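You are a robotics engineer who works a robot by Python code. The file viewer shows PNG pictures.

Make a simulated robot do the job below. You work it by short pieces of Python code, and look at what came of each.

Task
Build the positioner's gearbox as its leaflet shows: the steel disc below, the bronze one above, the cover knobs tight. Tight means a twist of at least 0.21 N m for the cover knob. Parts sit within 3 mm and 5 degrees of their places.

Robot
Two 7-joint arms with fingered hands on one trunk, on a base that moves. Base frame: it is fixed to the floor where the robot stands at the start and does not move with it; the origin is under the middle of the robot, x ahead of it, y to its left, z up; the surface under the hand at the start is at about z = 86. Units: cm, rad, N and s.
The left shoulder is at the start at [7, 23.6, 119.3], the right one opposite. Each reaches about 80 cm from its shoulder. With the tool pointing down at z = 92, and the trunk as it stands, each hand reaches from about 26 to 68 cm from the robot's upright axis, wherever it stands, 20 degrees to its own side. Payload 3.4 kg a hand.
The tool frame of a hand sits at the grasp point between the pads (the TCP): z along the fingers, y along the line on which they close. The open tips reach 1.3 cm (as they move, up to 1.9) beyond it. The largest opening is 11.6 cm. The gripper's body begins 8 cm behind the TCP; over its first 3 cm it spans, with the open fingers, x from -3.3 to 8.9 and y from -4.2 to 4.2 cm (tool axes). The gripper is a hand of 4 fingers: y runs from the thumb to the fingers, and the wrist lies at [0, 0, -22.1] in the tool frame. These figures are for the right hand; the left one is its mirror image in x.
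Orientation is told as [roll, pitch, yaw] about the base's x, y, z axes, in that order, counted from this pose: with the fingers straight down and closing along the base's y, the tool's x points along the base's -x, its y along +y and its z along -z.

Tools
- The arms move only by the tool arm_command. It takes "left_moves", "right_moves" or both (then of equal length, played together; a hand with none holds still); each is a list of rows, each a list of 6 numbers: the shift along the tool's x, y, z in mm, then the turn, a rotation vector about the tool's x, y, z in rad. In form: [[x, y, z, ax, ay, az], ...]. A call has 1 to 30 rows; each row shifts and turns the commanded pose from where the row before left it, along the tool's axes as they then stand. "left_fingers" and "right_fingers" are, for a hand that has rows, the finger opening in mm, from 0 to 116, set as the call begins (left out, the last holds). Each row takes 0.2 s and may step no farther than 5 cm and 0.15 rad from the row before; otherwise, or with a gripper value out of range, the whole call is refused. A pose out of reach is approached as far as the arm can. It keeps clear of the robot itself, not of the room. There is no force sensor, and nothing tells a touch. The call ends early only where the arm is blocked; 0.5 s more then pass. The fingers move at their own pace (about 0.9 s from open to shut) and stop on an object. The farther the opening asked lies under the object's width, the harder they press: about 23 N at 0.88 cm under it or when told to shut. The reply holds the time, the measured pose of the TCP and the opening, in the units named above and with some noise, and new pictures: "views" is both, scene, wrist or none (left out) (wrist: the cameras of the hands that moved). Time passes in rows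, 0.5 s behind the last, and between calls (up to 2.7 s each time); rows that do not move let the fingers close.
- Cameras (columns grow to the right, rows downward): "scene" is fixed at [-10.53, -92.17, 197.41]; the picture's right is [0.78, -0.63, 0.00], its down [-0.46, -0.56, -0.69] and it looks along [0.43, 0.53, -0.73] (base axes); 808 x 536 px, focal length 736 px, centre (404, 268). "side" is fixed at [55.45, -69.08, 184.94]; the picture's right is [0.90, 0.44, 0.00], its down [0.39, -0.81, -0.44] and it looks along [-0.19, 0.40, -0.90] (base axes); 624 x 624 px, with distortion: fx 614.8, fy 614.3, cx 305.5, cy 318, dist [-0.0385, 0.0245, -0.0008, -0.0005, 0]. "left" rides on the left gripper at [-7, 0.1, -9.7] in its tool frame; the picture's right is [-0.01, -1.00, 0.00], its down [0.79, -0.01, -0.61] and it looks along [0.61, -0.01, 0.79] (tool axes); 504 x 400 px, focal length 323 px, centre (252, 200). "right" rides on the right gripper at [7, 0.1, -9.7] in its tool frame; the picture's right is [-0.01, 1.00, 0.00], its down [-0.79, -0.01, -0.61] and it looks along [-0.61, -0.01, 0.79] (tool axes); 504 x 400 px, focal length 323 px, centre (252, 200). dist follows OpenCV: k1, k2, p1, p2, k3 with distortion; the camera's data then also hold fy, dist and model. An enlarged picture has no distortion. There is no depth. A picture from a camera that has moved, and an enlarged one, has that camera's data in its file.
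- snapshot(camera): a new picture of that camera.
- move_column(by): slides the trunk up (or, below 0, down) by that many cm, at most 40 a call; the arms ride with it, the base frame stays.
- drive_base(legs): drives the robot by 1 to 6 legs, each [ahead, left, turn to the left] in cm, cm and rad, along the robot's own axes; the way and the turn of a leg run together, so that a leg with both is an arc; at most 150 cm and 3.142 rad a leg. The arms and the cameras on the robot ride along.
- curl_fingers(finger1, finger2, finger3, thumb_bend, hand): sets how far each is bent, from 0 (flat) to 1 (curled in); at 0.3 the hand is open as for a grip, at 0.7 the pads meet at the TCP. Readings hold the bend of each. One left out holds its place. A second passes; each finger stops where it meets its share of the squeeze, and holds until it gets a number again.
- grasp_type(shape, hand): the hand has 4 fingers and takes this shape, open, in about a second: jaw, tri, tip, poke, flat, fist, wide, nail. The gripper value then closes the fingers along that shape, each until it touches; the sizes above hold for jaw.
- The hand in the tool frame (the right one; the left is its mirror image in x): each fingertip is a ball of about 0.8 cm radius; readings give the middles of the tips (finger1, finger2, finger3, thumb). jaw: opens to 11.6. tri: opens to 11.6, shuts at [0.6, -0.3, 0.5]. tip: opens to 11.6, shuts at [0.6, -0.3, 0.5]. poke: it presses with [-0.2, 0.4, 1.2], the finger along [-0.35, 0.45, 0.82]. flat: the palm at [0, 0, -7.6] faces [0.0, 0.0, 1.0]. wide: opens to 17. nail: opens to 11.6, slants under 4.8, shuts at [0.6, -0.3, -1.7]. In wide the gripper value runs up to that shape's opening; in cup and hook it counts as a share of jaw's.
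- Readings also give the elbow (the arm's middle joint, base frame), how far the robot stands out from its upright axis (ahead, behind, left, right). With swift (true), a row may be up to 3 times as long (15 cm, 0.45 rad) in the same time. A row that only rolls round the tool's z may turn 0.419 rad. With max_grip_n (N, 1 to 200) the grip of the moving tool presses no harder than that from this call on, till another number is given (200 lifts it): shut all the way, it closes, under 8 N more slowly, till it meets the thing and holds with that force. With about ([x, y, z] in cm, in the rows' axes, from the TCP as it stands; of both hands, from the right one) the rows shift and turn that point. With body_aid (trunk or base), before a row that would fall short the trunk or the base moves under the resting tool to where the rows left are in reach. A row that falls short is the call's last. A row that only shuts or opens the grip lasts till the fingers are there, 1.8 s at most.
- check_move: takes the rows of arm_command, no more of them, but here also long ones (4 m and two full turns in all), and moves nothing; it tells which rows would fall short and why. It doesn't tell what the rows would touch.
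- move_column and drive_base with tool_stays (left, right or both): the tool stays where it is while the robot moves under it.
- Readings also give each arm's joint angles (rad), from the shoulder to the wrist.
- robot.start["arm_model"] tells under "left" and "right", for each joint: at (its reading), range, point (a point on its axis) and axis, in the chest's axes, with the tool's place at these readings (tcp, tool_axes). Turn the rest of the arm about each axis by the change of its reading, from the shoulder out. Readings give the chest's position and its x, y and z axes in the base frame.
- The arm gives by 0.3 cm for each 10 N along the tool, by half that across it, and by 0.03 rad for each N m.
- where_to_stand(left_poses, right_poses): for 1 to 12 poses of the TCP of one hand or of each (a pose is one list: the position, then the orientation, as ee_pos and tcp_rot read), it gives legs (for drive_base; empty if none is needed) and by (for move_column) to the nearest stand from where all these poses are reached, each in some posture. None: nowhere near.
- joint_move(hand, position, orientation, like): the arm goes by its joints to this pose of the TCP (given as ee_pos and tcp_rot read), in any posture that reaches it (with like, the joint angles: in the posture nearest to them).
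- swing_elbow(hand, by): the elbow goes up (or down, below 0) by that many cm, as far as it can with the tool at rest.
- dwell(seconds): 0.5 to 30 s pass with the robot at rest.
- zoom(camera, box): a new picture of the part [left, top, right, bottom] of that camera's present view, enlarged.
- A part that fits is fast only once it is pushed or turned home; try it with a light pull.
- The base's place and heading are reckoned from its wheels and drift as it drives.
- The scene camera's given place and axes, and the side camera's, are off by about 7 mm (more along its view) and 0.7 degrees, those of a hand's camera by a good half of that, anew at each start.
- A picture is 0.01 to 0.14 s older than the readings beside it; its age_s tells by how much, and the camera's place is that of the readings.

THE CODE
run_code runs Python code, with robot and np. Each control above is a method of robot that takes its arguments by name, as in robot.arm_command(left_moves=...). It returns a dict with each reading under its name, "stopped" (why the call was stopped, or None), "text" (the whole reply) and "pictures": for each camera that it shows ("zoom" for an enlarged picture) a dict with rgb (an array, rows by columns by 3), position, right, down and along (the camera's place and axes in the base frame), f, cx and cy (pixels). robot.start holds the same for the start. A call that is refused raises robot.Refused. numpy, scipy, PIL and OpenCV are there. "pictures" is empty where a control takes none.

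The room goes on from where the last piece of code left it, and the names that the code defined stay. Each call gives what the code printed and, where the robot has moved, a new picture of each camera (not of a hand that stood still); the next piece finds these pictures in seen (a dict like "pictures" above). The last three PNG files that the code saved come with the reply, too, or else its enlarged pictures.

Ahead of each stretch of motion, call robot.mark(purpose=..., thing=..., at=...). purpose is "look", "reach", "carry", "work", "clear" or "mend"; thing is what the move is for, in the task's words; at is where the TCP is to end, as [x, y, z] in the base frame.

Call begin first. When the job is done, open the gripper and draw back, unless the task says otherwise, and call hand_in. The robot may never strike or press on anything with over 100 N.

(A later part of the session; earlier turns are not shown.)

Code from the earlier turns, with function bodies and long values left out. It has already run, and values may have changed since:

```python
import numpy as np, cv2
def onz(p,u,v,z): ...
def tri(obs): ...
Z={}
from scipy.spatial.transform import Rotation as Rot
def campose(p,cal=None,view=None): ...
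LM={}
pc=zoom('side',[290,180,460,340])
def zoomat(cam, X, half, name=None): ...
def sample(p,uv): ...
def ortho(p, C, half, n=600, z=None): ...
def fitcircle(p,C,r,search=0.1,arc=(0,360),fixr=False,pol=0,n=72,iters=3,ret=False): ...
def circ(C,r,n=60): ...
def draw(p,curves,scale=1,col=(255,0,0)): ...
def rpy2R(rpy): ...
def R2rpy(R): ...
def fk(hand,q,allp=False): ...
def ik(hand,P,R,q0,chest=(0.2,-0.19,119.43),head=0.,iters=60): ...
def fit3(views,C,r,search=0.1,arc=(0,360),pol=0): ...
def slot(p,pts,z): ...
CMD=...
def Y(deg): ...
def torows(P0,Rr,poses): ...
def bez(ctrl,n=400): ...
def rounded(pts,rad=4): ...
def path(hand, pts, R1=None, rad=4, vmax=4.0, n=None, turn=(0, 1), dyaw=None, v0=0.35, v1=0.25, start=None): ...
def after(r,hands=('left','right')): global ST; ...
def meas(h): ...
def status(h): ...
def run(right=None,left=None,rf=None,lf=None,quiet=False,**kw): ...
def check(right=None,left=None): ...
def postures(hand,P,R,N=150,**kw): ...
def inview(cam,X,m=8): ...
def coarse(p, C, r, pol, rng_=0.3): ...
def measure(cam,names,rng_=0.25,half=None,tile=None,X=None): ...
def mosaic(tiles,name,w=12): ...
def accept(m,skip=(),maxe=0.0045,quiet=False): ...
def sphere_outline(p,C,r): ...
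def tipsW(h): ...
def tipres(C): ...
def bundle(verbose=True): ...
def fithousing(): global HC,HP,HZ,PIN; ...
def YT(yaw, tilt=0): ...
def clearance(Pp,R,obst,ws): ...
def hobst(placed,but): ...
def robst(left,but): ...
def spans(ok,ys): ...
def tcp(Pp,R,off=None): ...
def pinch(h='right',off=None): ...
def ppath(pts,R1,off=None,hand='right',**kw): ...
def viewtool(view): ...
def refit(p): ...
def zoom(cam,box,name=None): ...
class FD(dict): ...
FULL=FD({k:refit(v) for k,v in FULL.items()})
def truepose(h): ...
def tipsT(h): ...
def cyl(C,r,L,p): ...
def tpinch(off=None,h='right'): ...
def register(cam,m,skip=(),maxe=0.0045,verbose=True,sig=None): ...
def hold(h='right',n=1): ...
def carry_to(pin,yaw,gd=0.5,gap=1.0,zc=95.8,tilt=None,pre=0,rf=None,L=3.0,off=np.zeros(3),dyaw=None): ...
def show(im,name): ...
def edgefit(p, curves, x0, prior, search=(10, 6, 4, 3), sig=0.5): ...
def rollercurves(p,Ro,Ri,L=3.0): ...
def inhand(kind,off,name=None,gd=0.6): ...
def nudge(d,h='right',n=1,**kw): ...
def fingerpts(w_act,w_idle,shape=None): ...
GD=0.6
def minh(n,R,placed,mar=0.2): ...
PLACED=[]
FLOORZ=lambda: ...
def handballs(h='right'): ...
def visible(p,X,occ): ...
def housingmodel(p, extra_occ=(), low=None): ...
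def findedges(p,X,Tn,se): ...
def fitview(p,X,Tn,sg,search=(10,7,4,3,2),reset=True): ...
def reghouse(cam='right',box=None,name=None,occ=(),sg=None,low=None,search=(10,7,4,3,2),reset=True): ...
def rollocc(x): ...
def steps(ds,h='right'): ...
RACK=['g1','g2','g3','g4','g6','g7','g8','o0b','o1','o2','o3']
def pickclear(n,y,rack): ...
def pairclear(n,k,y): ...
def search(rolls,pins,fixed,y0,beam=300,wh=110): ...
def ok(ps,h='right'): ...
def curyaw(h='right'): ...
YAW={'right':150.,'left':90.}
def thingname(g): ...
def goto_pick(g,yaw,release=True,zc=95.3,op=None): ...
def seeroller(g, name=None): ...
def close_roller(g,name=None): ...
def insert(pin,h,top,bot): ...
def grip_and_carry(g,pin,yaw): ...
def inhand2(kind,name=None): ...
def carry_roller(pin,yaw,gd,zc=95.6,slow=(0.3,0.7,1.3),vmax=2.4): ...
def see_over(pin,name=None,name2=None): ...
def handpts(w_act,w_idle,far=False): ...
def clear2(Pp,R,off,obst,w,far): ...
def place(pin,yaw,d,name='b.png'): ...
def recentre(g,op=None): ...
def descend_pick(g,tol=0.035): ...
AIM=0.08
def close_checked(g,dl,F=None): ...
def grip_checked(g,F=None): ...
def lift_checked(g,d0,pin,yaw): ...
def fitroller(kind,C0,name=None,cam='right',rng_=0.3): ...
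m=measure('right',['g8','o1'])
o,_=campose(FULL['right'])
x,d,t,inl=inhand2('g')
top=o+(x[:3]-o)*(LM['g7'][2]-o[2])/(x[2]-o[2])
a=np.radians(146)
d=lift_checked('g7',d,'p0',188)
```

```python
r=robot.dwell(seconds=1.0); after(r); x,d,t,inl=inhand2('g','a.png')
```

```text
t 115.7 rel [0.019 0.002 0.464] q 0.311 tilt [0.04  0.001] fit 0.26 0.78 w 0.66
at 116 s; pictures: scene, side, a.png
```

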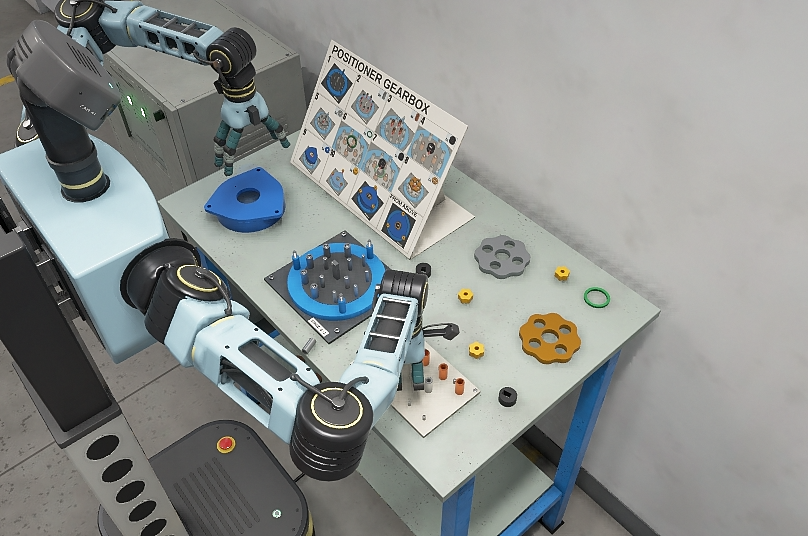

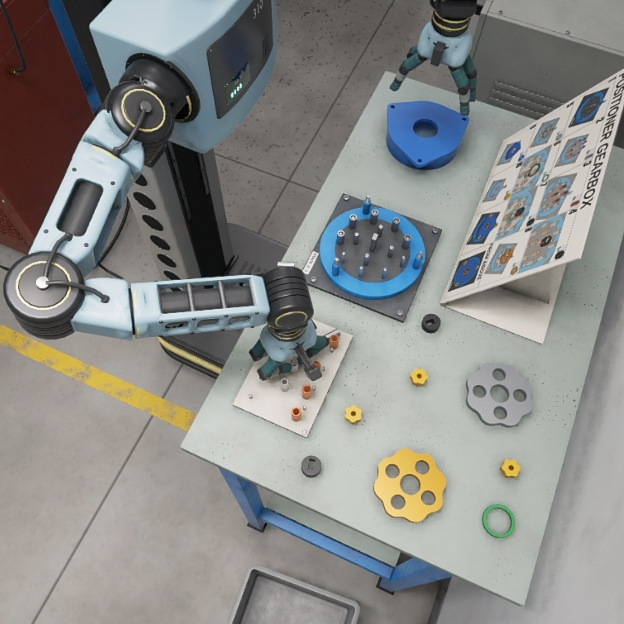

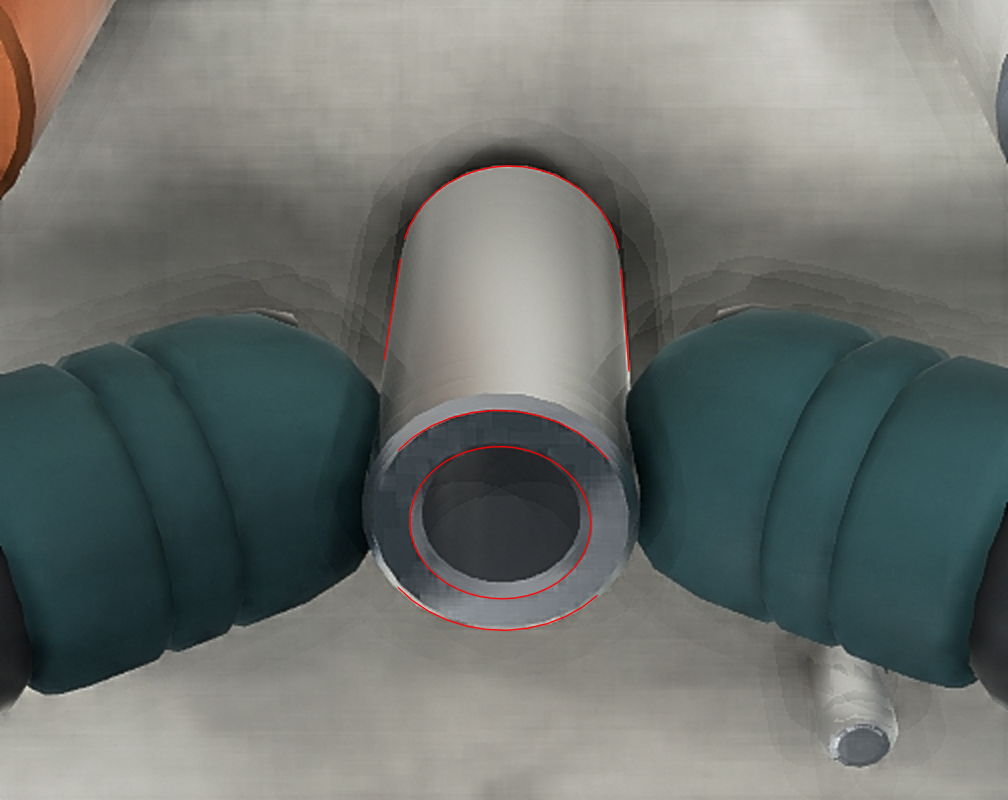

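```python
def place(pin,yaw,d,name='b.png'):
    carry_roller(pin,yaw,d[2])
    top,bot,inl,x=see_over(pin,name)
    if inl<0.5 or np.abs((bot-PIN[pin])[:2]).max()>0.45 or np.abs(x[3:]).max()>0.085: raise RuntimeError('check before inserting')
    h=minh(pin,Y(yaw),PLACED,0.25)+d[2]-GD; h=max(0,h); print('h',h)
    if h>2.05: raise RuntimeError('too high')
    insert(pin,h,top,bot); x,d2,t,inl=inhand2(pin[0],'a.png')
    if inl>0.55 and (abs(d2[2]-d[2])>0.2 or np.abs(t).max()>0.1): raise RuntimeError('did not slide on')
    PLACED.append(pin)
RACK.remove('g7'); place('p0',188,d)
```

```text
right t 120.9 pos [44.84 -9.4  92.84] rpy [-0.004, 0.002, -3.0] err [-0.08  0.08  0.17] [ 0.004 -0.001  0.002] w 0.66 stop None
   tips [[1.91, 1.37, -1.7], [-2.0, 0.7, -1.87], [-1.89, -0.81, -1.79], [1.93, -1.3, -1.7]] q [1.264, 0.586, -1.34, 1.806, -1.808, 1.677, -0.536] chest [0.29, 0.1, 119.16]
t 120.9 rel [-0.     0.002  0.47 ] q 0.296 tilt [-0.009  0.011] fit 0.43 0.77 w 0.66
housing reg right [ 0.077 -0.062  0.006 -0.     0.001  0.001] n 156 med 0.22 inl 0.89
top-pin [-0.025 -0.005  3.937] bottom-pin [ 0.006 -0.033  0.937]
h 1.0642859466330976
right t 122.5 pos [44.9  -9.35 89.71] rpy [-0.004, 0.001, -3.0] err [-0.02  0.1  -0.09] [ 0.004 -0.     0.002] w 0.66 stop None
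   tips [[1.91, 1.37, -1.7], [-2.0, 0.7, -1.87], [-1.89, -0.81, -1.79], [1.93, -1.3, -1.7]] q [1.22, 0.583, -1.377, 1.784, -1.857, 1.623, -0.55] chest [0.3, 0.1, 119.16]
t 122.5 rel [ 0.038 -0.005  0.421] q 0.303 tilt [-0.014  0.013] fit 0.42 0.71 w 0.66
at 123 s; pictures: scene, right, side, b.png, a.png
```

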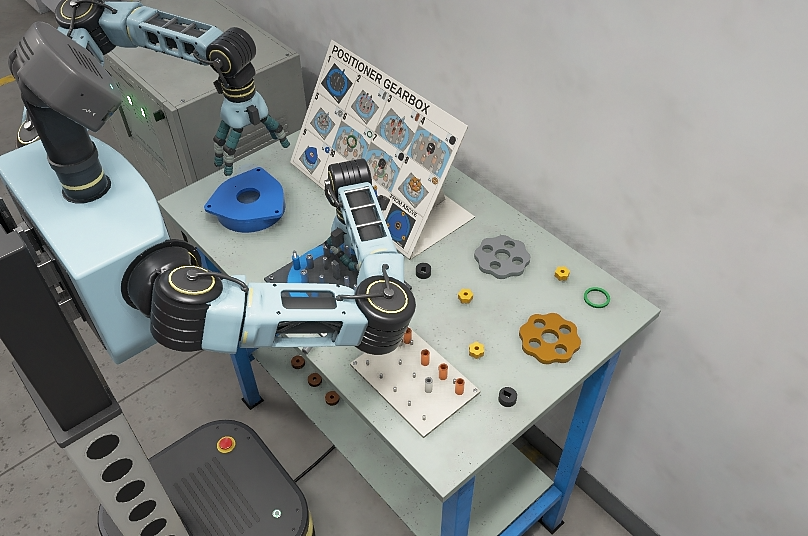

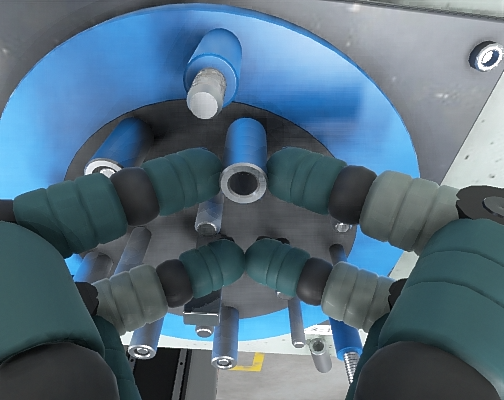

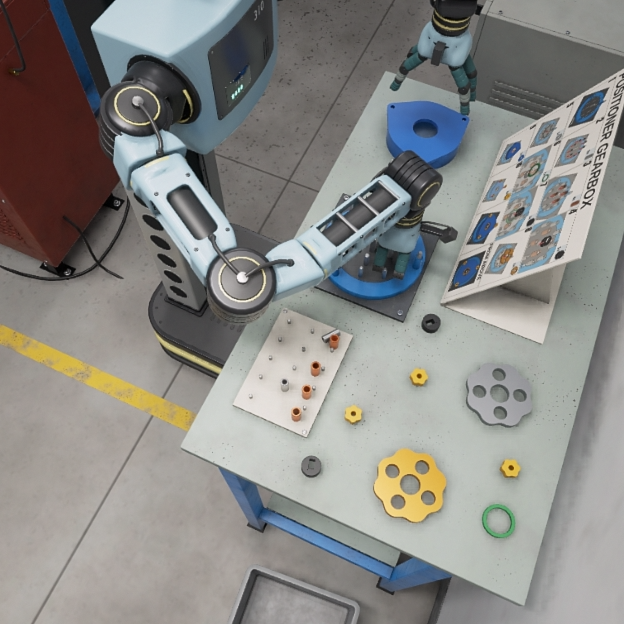

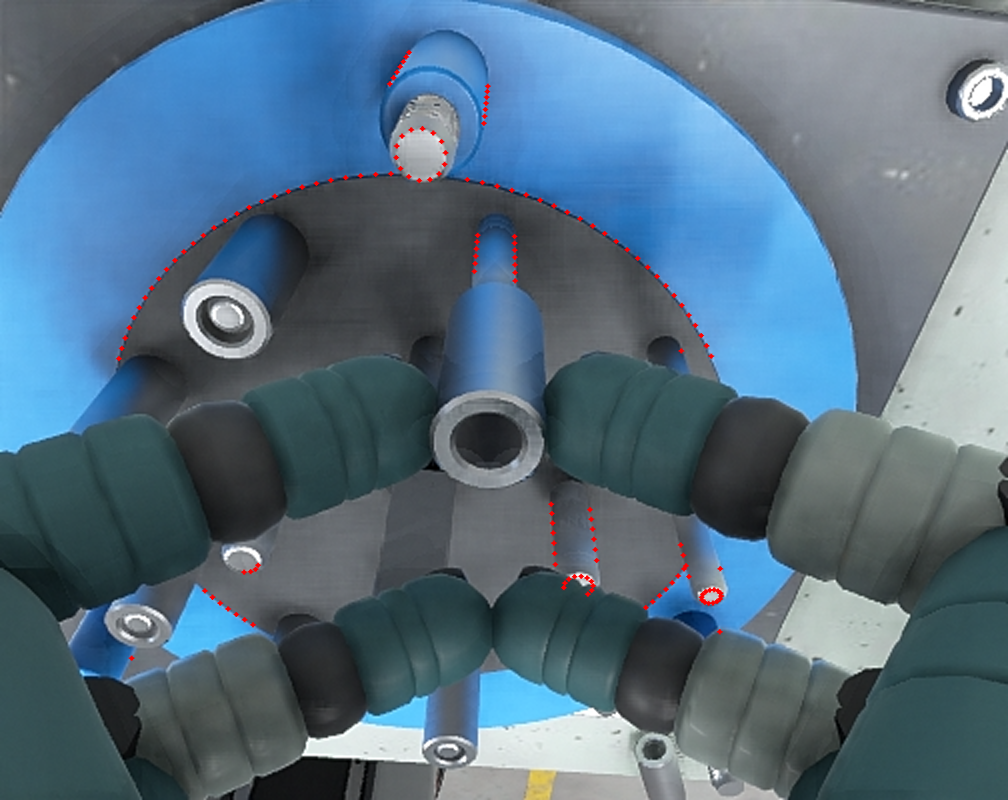

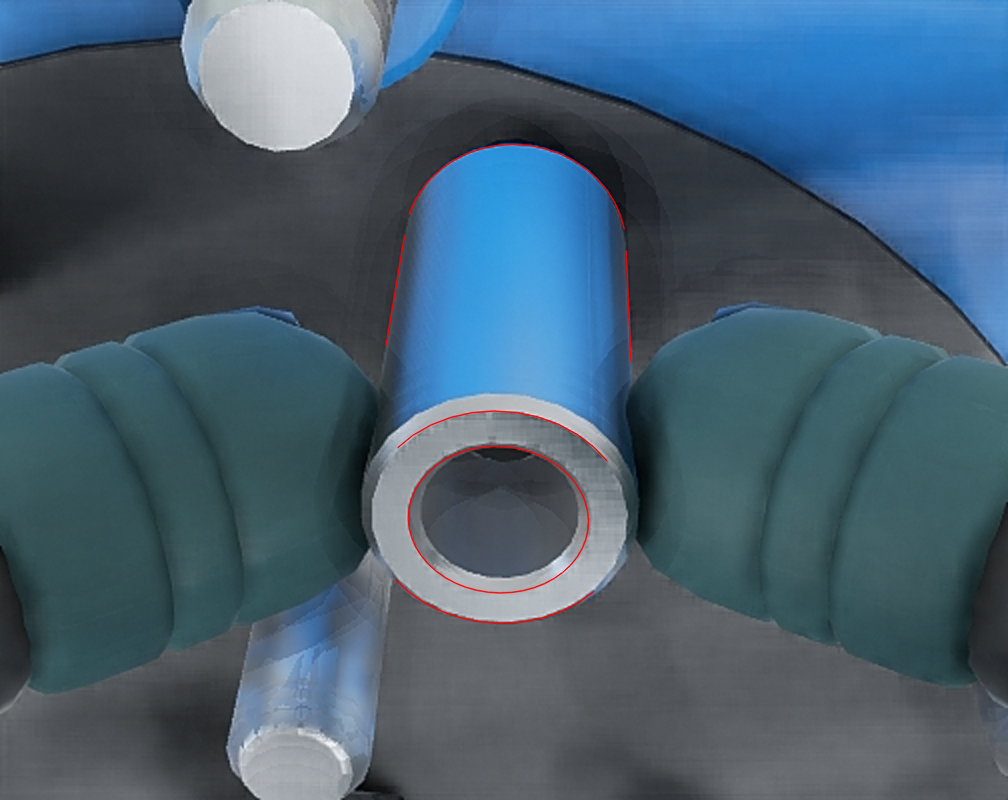

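```python
print([(y,round(float(pickclear('g8',y,RACK)),2)) for y in range(180,260,5)],[(y,round(float(minh('p8',Y(y),PLACED,0.25)),1)) for y in range(240,281,5)])
def lift_checked(g,d0,pin,yaw):
    robot.mark(purpose='carry',thing=thingname(g),at=tcp(PIN[pin],Y(yaw)).tolist())
    nudge([0,0,0.55],n=3,quiet=True); x,d,t,inl=inhand2(g[0])
    if abs((d[0]+0.63*d[2])-(d0[0]+0.63*d0[2]))>0.06 or abs(d[0]+t[0]*d[2]-AIM)>0.095: raise RuntimeError('drifting')
    return d
goto_pick('g8',212)
d=grip_checked('g8')
d=lift_checked('g8',d,'p8',265); RACK.remove('g8')
place('p8',266,d)
```

```text
[(180, 1.78), (185, 1.98), (190, 1.64), (195, 1.29), (200, 0.96), (205, 0.64), (210, 0.36), (215, 0.14), (220, -0.0), (225, -0.07), (230, -0.06), (235, 0.02), (240, 0.19), (245, 0.36), (250, 0.09), (255, -0.17)] [(240, 1.4), (245, 1.2), (250, 0.9), (255, 0.7), (260, 0.7), (265, 0.5), (270, 0.2), (275, 0.1), (280, 0.4)]
right t 127.6 pos [ 36.39 -40.09  89.56] rpy [0.002, 0.001, -2.585] err [-0.03  0.06  0.17] [-0.001 -0.002 -0.002] w 2.15 stop None
   tips [[1.91, 1.92, -1.82], [-1.88, 1.73, -1.84], [-1.83, -1.81, -1.8], [1.88, -1.95, -1.72]] q [1.037, 1.613, -1.292, 2.08, -1.682, 1.339, -1.644] chest [0.17, 0.01, 119.07]
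g8 rel pinch (away,left,up) [ 0.121  0.121 -1.433] dz radius-vs-model 0.01 tilt [0.009 0.004] fit 0.43 0.66
g8 rel pinch (away,left,up) [ 0.119 -0.066  0.576] dz radius-vs-model -0.05 tilt [0.008 0.003] fit 0.39 0.73
t 130.0 rel [0.102 0.072 0.603] q 0.482 tilt [-0.014 -0.011] fit 0.35 0.74 w 0.73
t 131.0 rel [0.112 0.065 0.606] q 0.493 tilt [-0.026 -0.009] fit 0.31 0.78 w 0.7
right t 136.1 pos [ 44.46 -14.68  92.53] rpy [0.005, 0.0, -1.638] err [-0.2   0.15  0.  ] [-0.    -0.005  0.003] w 0.7 stop None
   tips [[1.92, 1.36, -1.84], [-1.87, 0.69, -1.84], [-1.92, -0.79, -1.81], [1.98, -1.24, -1.66]] q [1.22, 0.756, -1.314, 1.892, -1.815, 1.656, -1.981] chest [0.28, -0.06, 119.53]
t 136.1 rel [0.137 0.046 0.543] q 0.479 tilt [-0.027  0.006] fit 0.26 0.83 w 0.7
housing reg right [0.043 0.035 0.049 0.    0.002 0.002] n 90 med 0.34 inl 0.93
top-pin [-0.115 -0.048  3.72 ] bottom-pin [-0.092  0.032  0.72 ]
h 0.5056134790208887
right t 137.8 pos [ 44.65 -14.86  89.46] rpy [0.005, 0.0, -1.638] err [-0.1  -0.02  0.14] [-0.    -0.005  0.003] w 0.64 stop None
   tips [[1.84, 1.43, -1.75], [-1.87, 0.69, -1.84], [-1.92, -0.79, -1.81], [1.98, -1.24, -1.66]] q [1.173, 0.75, -1.351, 1.864, -1.868, 1.595, -1.997] chest [0.28, -0.05, 119.53]
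t 137.8 rel [0.106 0.075 0.597] q 0.482 tilt [-0.039 -0.02 ] fit 0.26 0.84 w 0.64
at 138 s; pictures: scene, right, side, b.png, a.png
```

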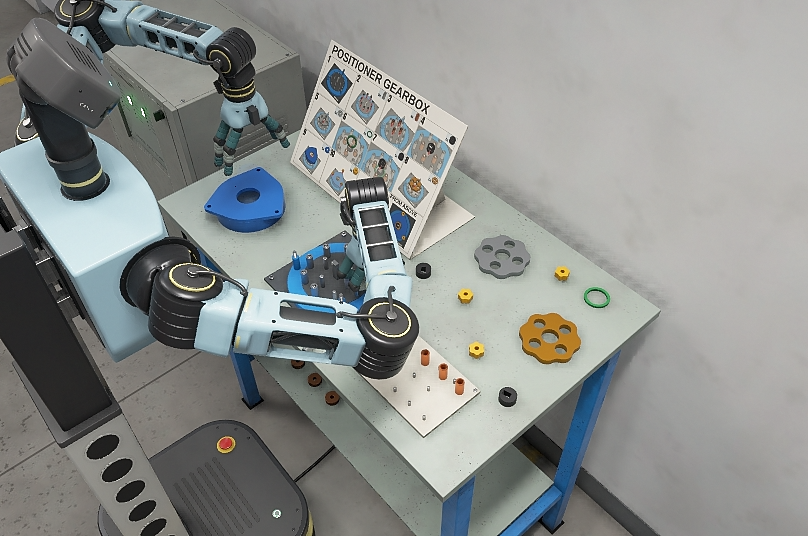

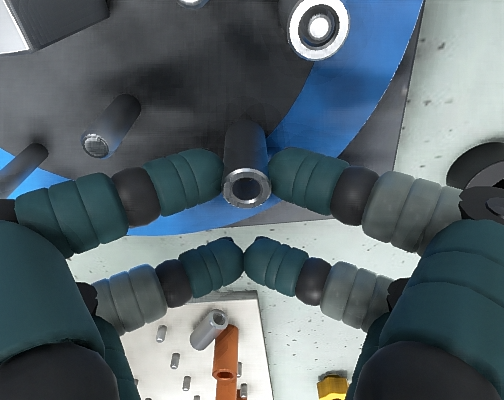

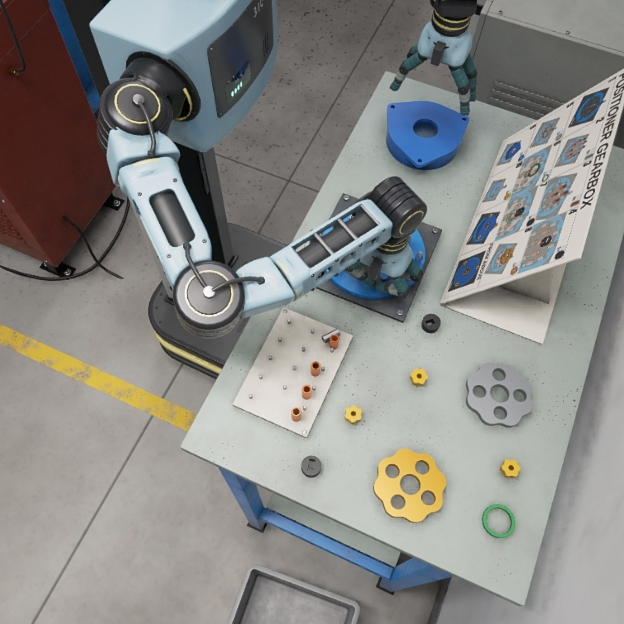

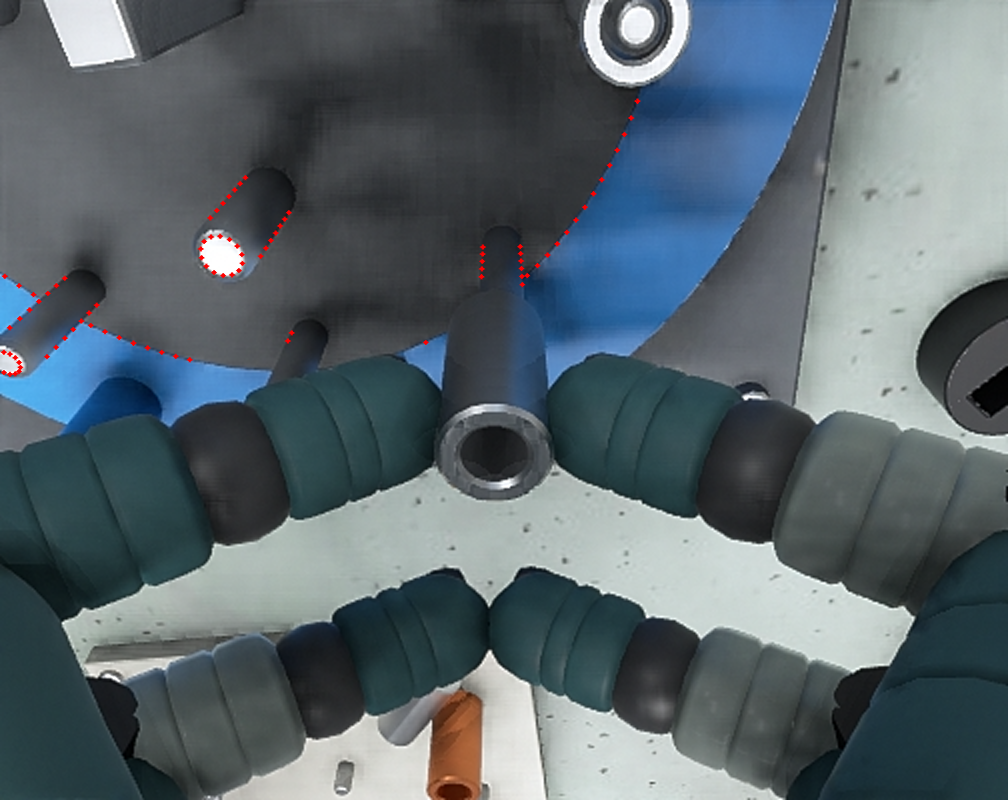

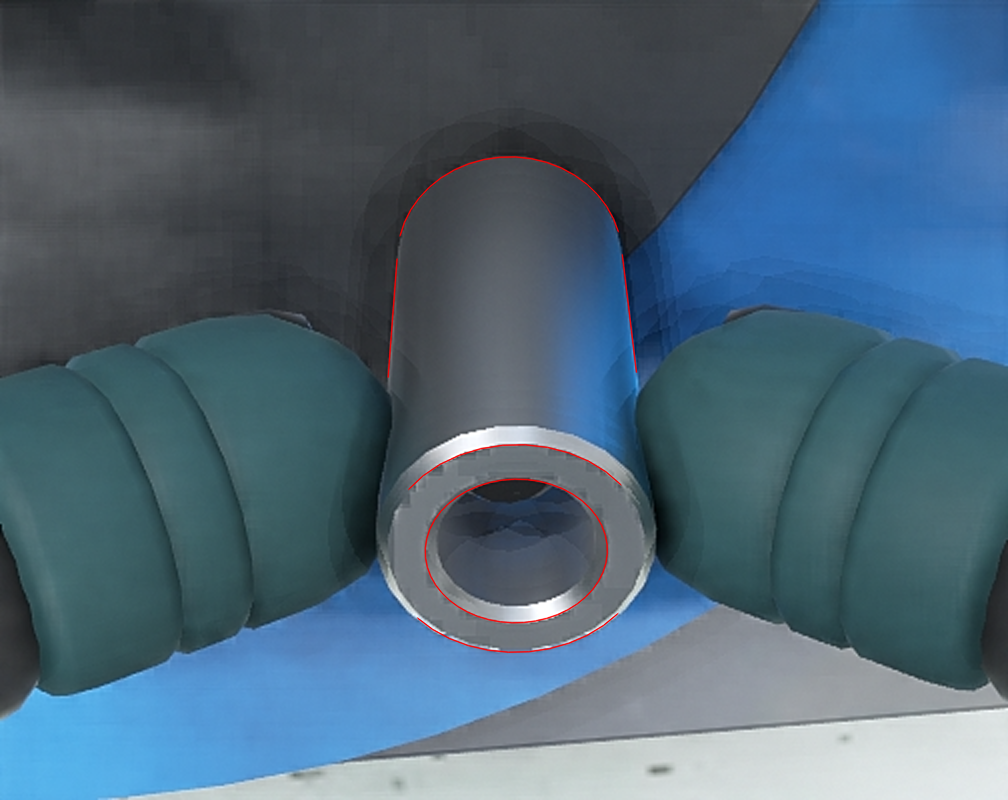

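```python
def lyingcurves(p,Ro=0.698,Ri=0.452,L=3.0,zfix=None):
    o,_=campose(p)
    def f(x):
        C=x[:3].copy(); ax=np.array([np.cos(x[3]),np.sin(x[3]),x[4] if len(x)>4 else 0]); ax/=np.linalg.norm(ax)
        if (o-C)@ax<0: ax=-ax
        h=(o-C)-ax*((o-C)@ax); dist=np.linalg.norm(h); h/=dist; s=np.cross(ax,h); be=np.arccos(Ro/dist)
        ring=lambda c,r,a0,a1,n:c+r*(np.outer(np.cos(np.linspace(a0,a1,n)),h)+np.outer(np.sin(np.linspace(a0,a1,n)),s))
        t=np.linspace(-1.3,1.3,16)[:,None]; out=[C+ax*t+Ro*(np.cos(be)*h+np.sin(be)*s),C+ax*t+Ro*(np.cos(be)*h-np.sin(be)*s),ring(C-ax*(L/2-0.02),Ro-0.02,-1.2,1.2,14),ring(C+ax*(L/2),Ro-0.045,-1.2,1.2,14)]
        if (o-C)@ax>L/2+0.25*dist: out+=[ring(C+ax*L/2,Ri,0,2*np.pi,24),ring(C+ax*L/2,Ro-0.045,np.pi-1.2,np.pi+1.2,12)]
        return out
    return f
def fitlying(cam,x0,zs=0.02,half=3,search=(14,10,7,5,3,2)):
    p=zoomat(cam,x0[:3],half); f=lyingcurves(p); x,e,inl=edgefit(p,f,x0,np.array([.5,.5,zs,.3]),search=search)
    print(cam,x.round(3),round(np.degrees(x[3]),1),round(e,2),round(inl,2)); return x,draw(p,f(x),1)
ZR=LM['g8'][2]-3.0
pa=zoom('side',[225,300,365,440]); 
cor=[onz(Z['s_rack'],u,v,ZR) for u,v in [(261,32),(570,156),(363,611),(34,465)]]; print('rack corners',np.round(cor,2),ZR)
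print('plate corner',onz(pc,28,383,86.85),onz(pc,416,535,86.85))
# table height from specks / plate foot
print('rack foot',tri([(Z['c_rack'],422,526),(Z['s_rack'],35,470)]),'rack top',tri([(Z['c_rack'],421,520),(Z['s_rack'],34,465)]))
L1,im1=fitlying('side',np.array([41.05,-27.25,ZR+0.7,np.radians(56)]))
L2,im2=fitlying('side',np.array([27.5,-17.8,86.7,np.radians(20)]))
pa=zoomat('scene',L2[:3],3); 
show(np.hstack([im1,im2]),'a.png')
```

```text
rack corners [[ 30.97 -25.66  86.79]
 [ 44.35 -25.21  86.79]
 [ 44.96 -45.14  86.79]
 [ 31.53 -45.54  86.79]] 86.7883346830289
plate corner [ 30.7304 -19.4404  86.85  ] [ 51.3015 -18.7565  86.85  ]
rack foot (array([ 31.5075, -45.5456,  86.1841]), [0.0005544390389682892, 0.000554439038982371]) rack top (array([ 31.4849, -45.4986,  86.6006]), [0.007200793913788096, 0.0072007939137986665])
Traceback (most recent call last):
  File "code73", line 22, in <module>
    L1,im1=fitlying('side',np.array([41.05,-27.25,ZR+0.7,np.radians(56)]))
           ~~~~~~~~^^^^^^^^^^^^^^^^^^^^^^^^^^^^^^^^^^^^^^^^^^^^^^^^^^^^^^^
  File "code73", line 14, in fitlying
    p=zoomat(cam,x0[:3],half); f=lyingcurves(p); x,e,inl=edgefit(p,f,x0,np.array([.5,.5,zs,.3]),search=search)
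                                                         ~~~~~~~^^^^^^^^^^^^^^^^^^^^^^^^^^^^^^^^^^^^^^^^^^^^^^
  File "code39", line 19, in edgefit
    so=least_squares(f,x,loss='cauchy',f_scale=max(1.5,se/2),x_scale=prior); x=so.x
  File "code39", line 18, in <lambda>
    f=lambda x:np.r_[w*((np.vstack([proj(p,c) for c in curves(x)])-E)*N).sum(1)/sig,(x-x00)/prior]
                         ~~~~~~~~~~~~~~~~~~~~~~~~~~~~~~~~~~~~~~~~~^~
ValueError: operands could not be broadcast together with shapes (96,2) (60,2)
at 138 s; pictures: 577_zoom.png, 578_zoom.png
```

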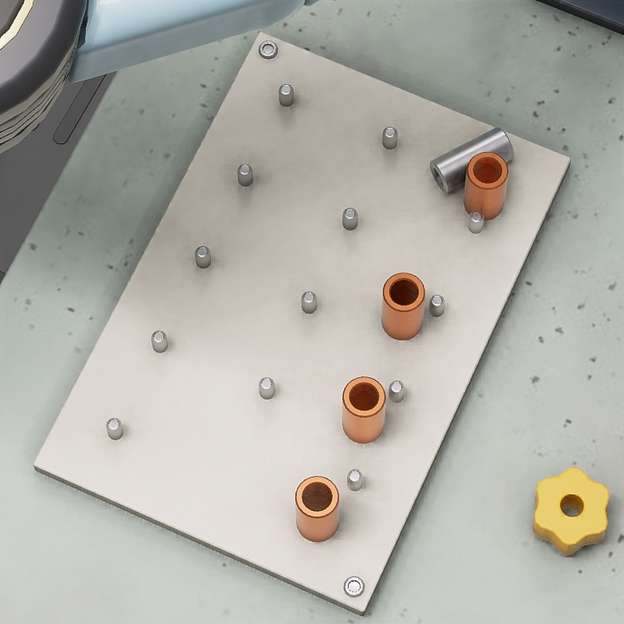

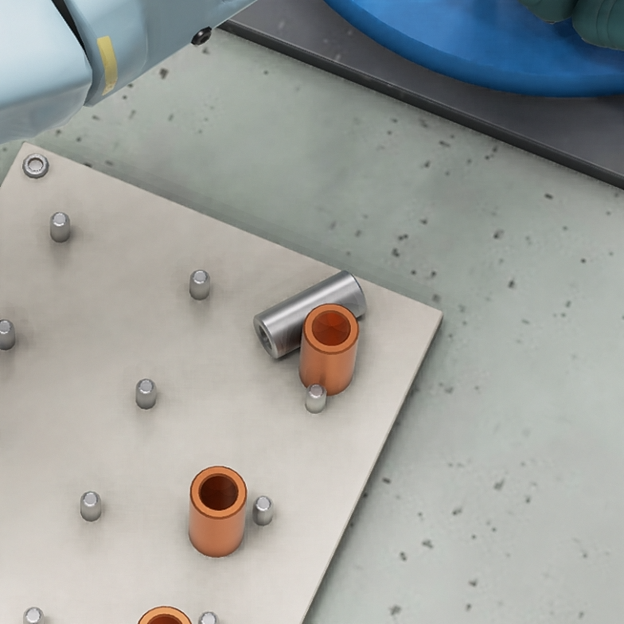

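```python
def lyingcurves(p,x0,Ro=0.698,Ri=0.452,L=3.0):
    o,_=campose(p); a0=np.array([np.cos(x0[3]),np.sin(x0[3]),0]); sg=np.sign((o-x0[:3])@a0); al=abs((o-x0[:3])@a0)
    face=al>L/2+0.25*np.sqrt(((o-x0[:3])**2).sum()-al*al)
    def f(x):
        C=x[:3].copy(); ax=sg*np.array([np.cos(x[3]),np.sin(x[3]),x[4] if len(x)>4 else 0]); ax/=np.linalg.norm(ax)
        h=(o-C)-ax*((o-C)@ax); dist=np.linalg.norm(h); h/=dist; s=np.cross(ax,h); be=np.arccos(Ro/dist)
        ring=lambda c,r,a0,a1,n:c+r*(np.outer(np.cos(np.linspace(a0,a1,n)),h)+np.outer(np.sin(np.linspace(a0,a1,n)),s))
        t=np.linspace(-1.3,1.3,16)[:,None]; out=[C+ax*t+Ro*(np.cos(be)*h+np.sin(be)*s),C+ax*t+Ro*(np.cos(be)*h-np.sin(be)*s),ring(C-ax*(L/2-0.02),Ro-0.02,-1.2,1.2,14),ring(C+ax*(L/2),Ro-0.045,-1.2,1.2,14)]
        if face: out+=[ring(C+ax*L/2,Ri,0,2*np.pi,24),ring(C+ax*L/2,Ro-0.045,np.pi-1.2,np.pi+1.2,12)]
        return out
    return f
def fitlying(cam,x0,zs=0.02,half=3,search=(14,10,7,5,3,2),p=None,spread=0.0):
    p=p or zoomat(cam,x0[:3],half); f=lyingcurves(p,x0); best=None
    for dx,dy in ([(0,0)] if not spread else [(a,b) for a in(-spread,0,spread) for b in(-spread,0,spread)]):
        res=edgefit(p,f,x0+[dx,dy,0,0],np.array([.5,.5,zs,.3]),search=search)
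        if best is None or res[2]-0.2*res[1]>best[2]-0.2*best[1]: best=res
    x,e,inl=best; print(cam,x.round(3),round(np.degrees(x[3]),1),round(e,2),round(inl,2)); return x,draw(p,f(x),1)
ZT=86.19
L1,im1=fitlying('side',np.array([41.05,-27.25,ZR+0.7,np.radians(56)]))
L2,im2=fitlying('scene',np.array([27.4,-17.8,ZT+0.7,np.radians(20)]),spread=0.25)
show(np.hstack([im1[:536],im2]),'a.png')
print('table edge',[onz(Z['c_fall2'],u,v,ZT).round(2) for u,v in [(180,190),(400,410),(528,535)]])
```

```text
side [ 41.077 -27.332  87.488   0.965] 55.3 0.17 0.8
scene [ 27.634 -17.755  86.891   0.302] 17.3 0.74 0.45
table edge [array([ 25.47, -14.51,  86.19]), array([ 25.98, -25.99,  86.19]), array([ 26.32, -32.15,  86.19])]
at 138 s; pictures: a.png
```

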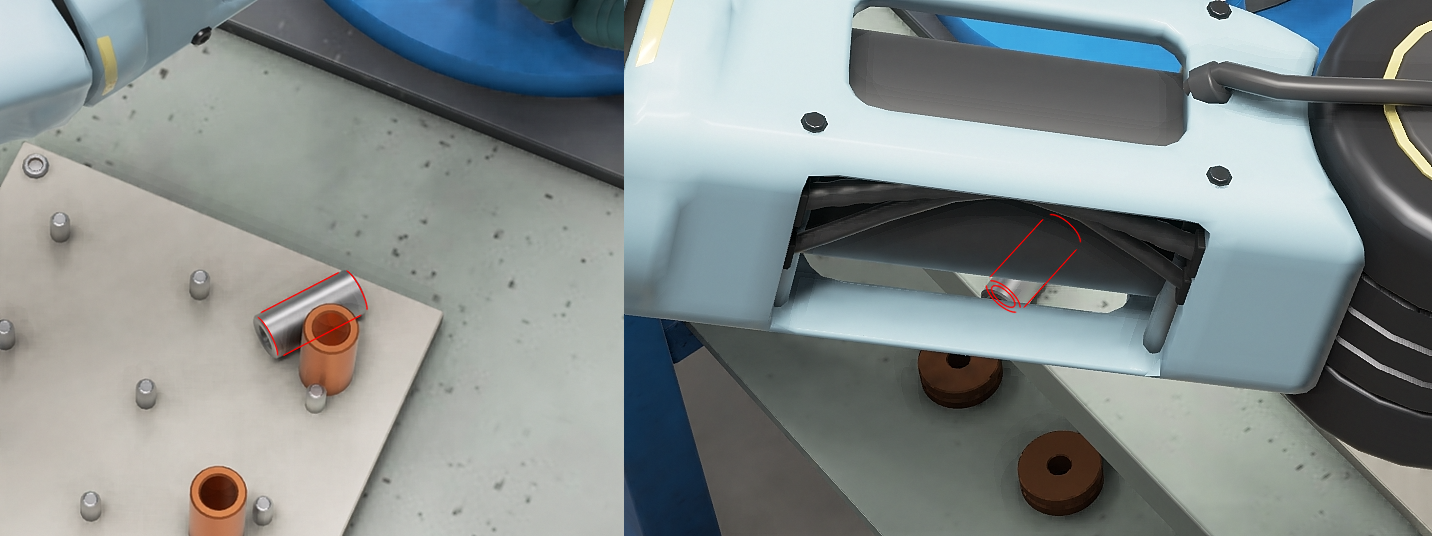

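```python
PEGS=[onz(Z['s_rack'],u,v,ZR+0.95) for u,v in [(286,90),(245,169),(203,251),(159,335),(114,422),(390,132),(350,212),(309,296),(267,382),(476,216),(437,300),(397,385),(355,474)]]
print(np.round(PEGS,2)[:,:2].tolist())
rackobs=lambda:[[*p[:2],ZR+1.0,0.3] for p in PEGS]+[[*LM[k],0.8] for k in RACK]
for tl in(0,8,14):
    print(tl,round(clearance(np.r_[L1[:2],ZR+0.92],YT(145.3,tl),rackobs(),[(3.6,3.6),(2.5,-.3),(2.5,1.5)]),2))
robot.mark(purpose='clear',thing='grey roller',at=(CMD['right'][0]+[0,0,3]).tolist())
run(hold(),rf=21,quiet=True)
R1=YT(145.3,10); a=pinch(); b=np.r_[L1[:2],ZR+4.6]
ps=ppath([[a[0],a[1],95.8],[b[0],b[1],95],b],R1,rad=[2.5,2.5],vmax=3.4,turn=(0.15,0.95),dyaw=145.3-YAW['right']); ok(ps)
robot.mark(purpose='mend',thing='fallen grey roller',at=tcp(np.r_[L1[:2],ZR+0.92],R1).tolist())
run(ps[:3],quiet=True); run(ps[3:],rf=36); YAW['right']=145.3
m=measure('right',['o0b','o1']); print({n:(round(float(v[2]),4),round(v[3],4)) for n,v in m.items()})
register('right',m,sig=[.1,.1,.1,.002,.002,.002])
x1,im=fitlying('right',L1,half=2.5); show(im,'a.png'); print(tpinch()-np.r_[L1[:2],ZR])
```

```text
[[33.25, -27.94], [33.34, -31.69], [33.45, -35.46], [33.53, -39.22], [33.63, -43.0], [37.72, -27.78], [37.8, -31.53], [37.92, -35.33], [38.03, -39.11], [42.24, -29.55], [42.36, -33.34], [42.46, -37.08], [42.56, -40.88]]
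0 0.21
8 0.29
14 0.33
right t 144.4 pos [ 39.23 -26.01  90.09] rpy [0.001, -0.177, 2.535] err [-0.06  0.08  0.1 ] [ 0.001  0.003 -0.001] w 3.47 stop None
   tips [[1.87, 2.57, -1.64], [-1.89, 2.45, -1.71], [-1.93, -2.51, -1.66], [1.97, -2.47, -1.69]] q [1.073, 1.178, -1.239, 1.995, -1.621, 1.557, -0.176] chest [0.36, -0.06, 119.35]
{'o0b': (0.5577, 0.0014)}
reg right [ 0.084 -0.07  -0.021  0.     0.     0.   ] {'o0b': [0.1, -0.1]}
right [ 41.221 -27.426  87.686   0.962] 55.1 0.19 0.77
[-0.0551 -0.0274  4.6523]
at 144 s; pictures: scene, right, side, a.png
```

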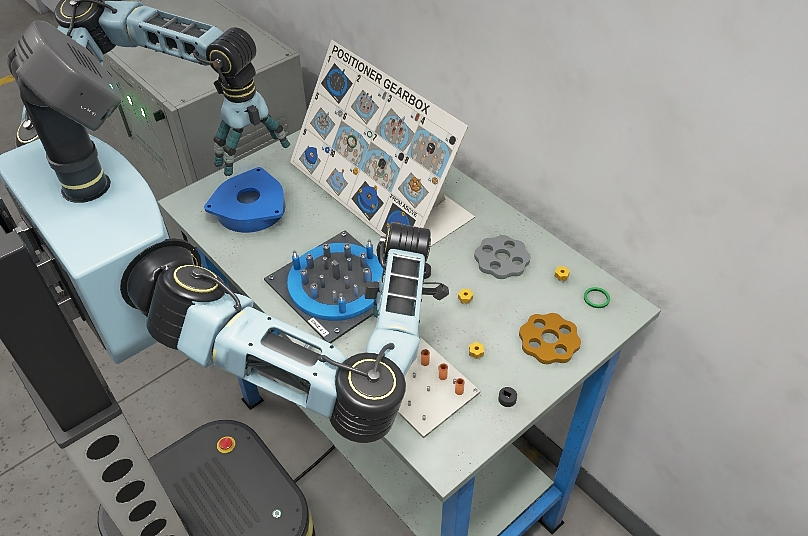

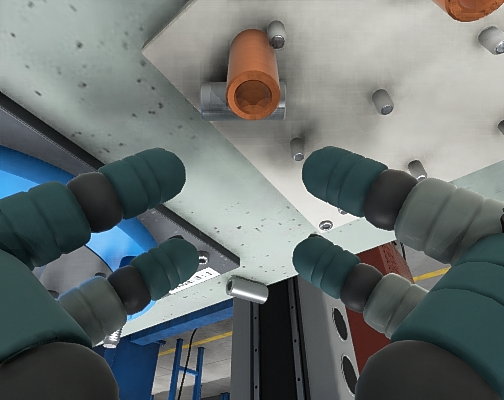

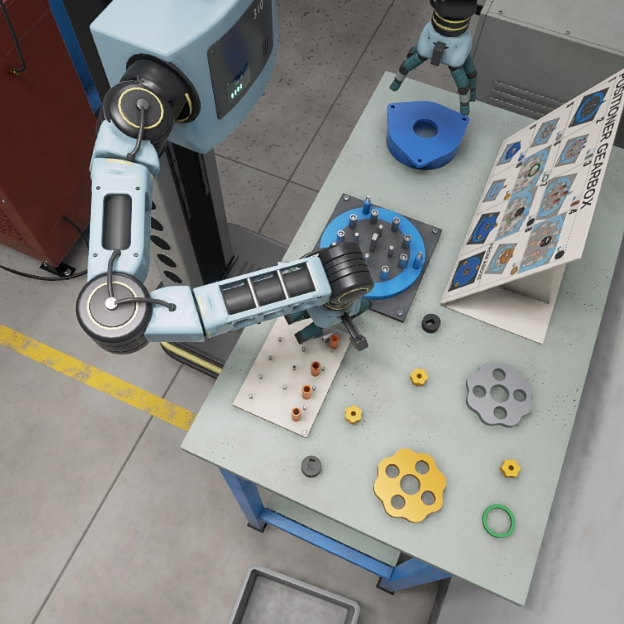

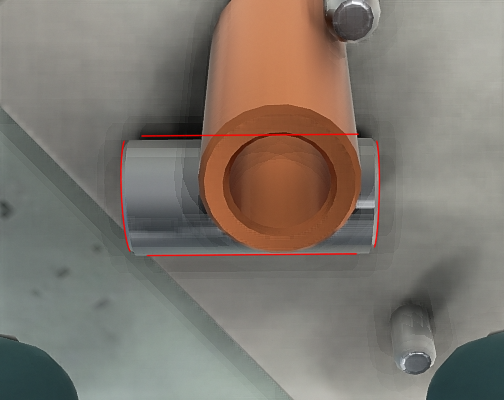

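```python
d=np.r_[L1[:2]-tpinch()[:2],-3.62]; print(d)
run(steps([d*[1,1,0.3],d*[1,1,0.6],d*[1,1,0.85],d]))
pz=zoom('right',[150,90,340,240]); p=zoom('right',[0,0,504,400])
ring=lambda c,ax,r:c+r*(np.outer(np.cos(np.linspace(0,6.3,40)),[0,0,1])+np.outer(np.sin(np.linspace(0,6.3,40)),np.cross(ax,[0,0,1])))
ax=np.array([np.cos(L1[3]),np.sin(L1[3]),0])
show(draw(pz,[ring(L1[:3]+s*1.5*ax,ax,0.7) for s in(-1,1)]+[sphere_outline(pz,c,0.8) for c in tipsT('right')],2),'a.png'); print(tpinch()-np.r_[L1[:2],ZR])
```

```text
[ 0.0551  0.0274 -3.62  ]
right t 145.8 pos [ 39.28 -25.94  86.43] rpy [0.001, -0.177, 2.535] err [-0.06  0.13  0.06] [ 0.001  0.003 -0.001] w 3.47 stop None
   tips [[1.87, 2.57, -1.64], [-1.89, 2.45, -1.71], [-1.93, -2.51, -1.66], [1.97, -2.47, -1.69]] q [1.014, 1.15, -1.276, 1.951, -1.684, 1.485, -0.197] chest [0.35, -0.06, 119.35]
[-0.0062  0.1517  1.0298]
at 146 s; pictures: scene, right, side, a.png
```

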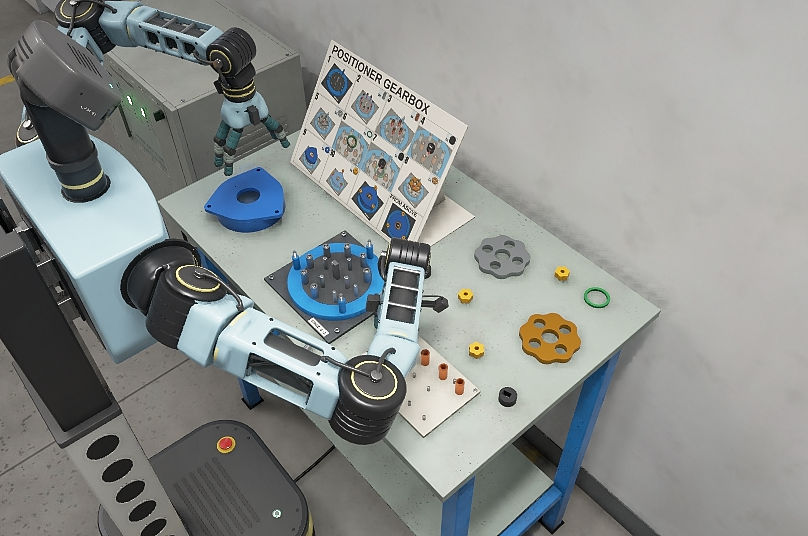

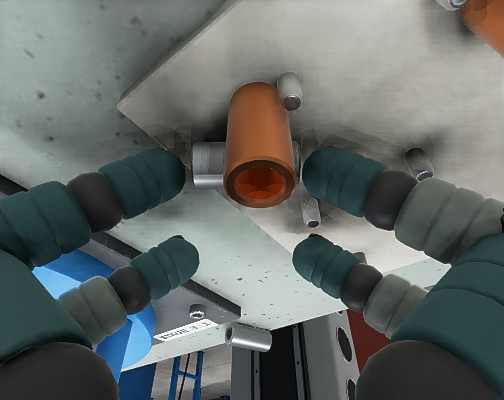

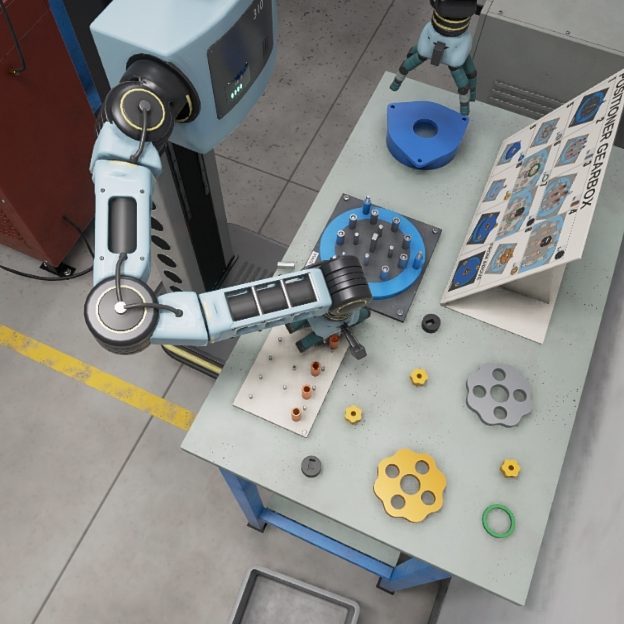

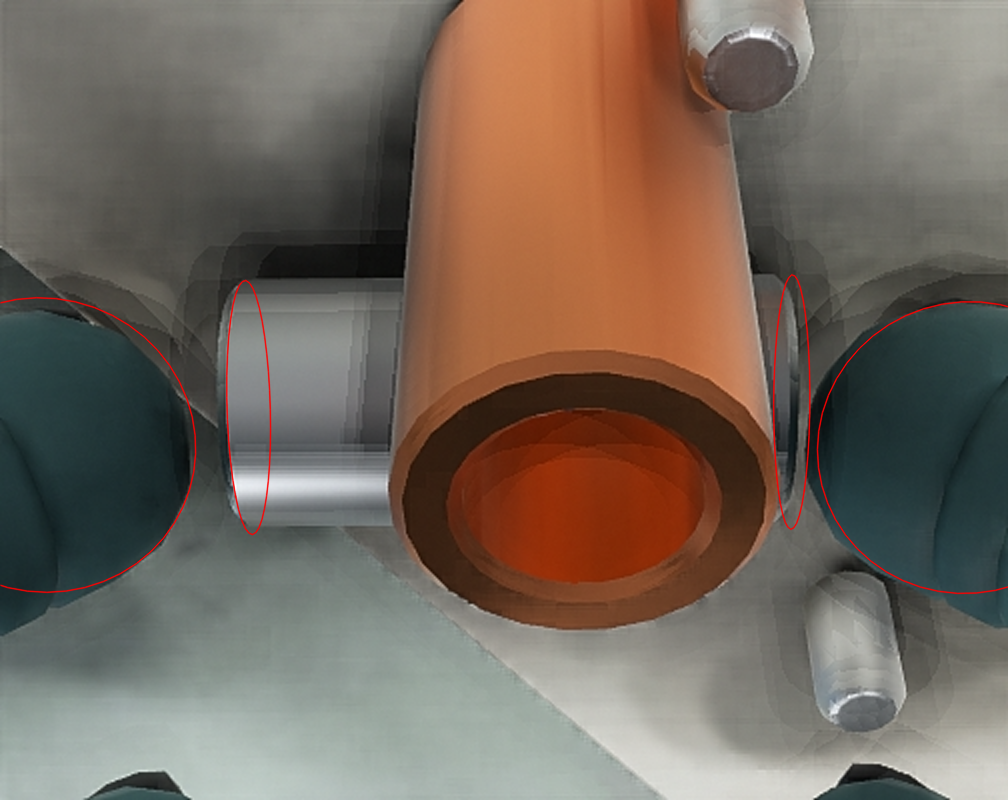

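```python
u=np.array([np.cos(np.radians(145.3)),np.sin(np.radians(145.3)),0])
nudge(-0.05*u+[0,0,-0.17],quiet=True)
run(hold(),rf=0,max_grip_n=3)
pa=zoom('right',[150,90,340,240])
run(steps([0.05*u+[0,0,0.3],0.15*u+[0,0,0.7],0.3*u+[0,0,1.2]]))
pz=zoom('right',[150,90,340,240]); show(np.hstack([pa['rgb'],pz['rgb']]),'a.png')
```

```text
right t 147.1 pos [ 39.42 -26.    86.26] rpy [-0.001, -0.173, 2.534] err [0.03 0.09 0.06] [-0.    -0.002 -0.002] w 2.38 stop None
   tips [[1.91, 2.35, -1.65], [-1.91, 1.65, -1.71], [-1.87, -1.43, -1.59], [1.92, -2.15, -1.69]] q [1.012, 1.148, -1.276, 1.948, -1.688, 1.482, -0.199] chest [0.32, -0.04, 119.35]
right t 148.4 pos [ 39.13 -25.92  87.43] rpy [-0.001, -0.177, 2.533] err [-0.01  0.    0.03] [ 0.002  0.001 -0.003] w 1.71 stop None
   tips [[1.97, 2.19, -1.77], [-1.78, 0.67, -1.88], [-1.92, -0.64, -1.78], [1.93, -2.1, -1.66]] q [1.025, 1.161, -1.262, 1.972, -1.67, 1.503, -0.187] chest [0.36, -0.07, 119.35]
at 148 s; pictures: scene, right, side, a.png
```

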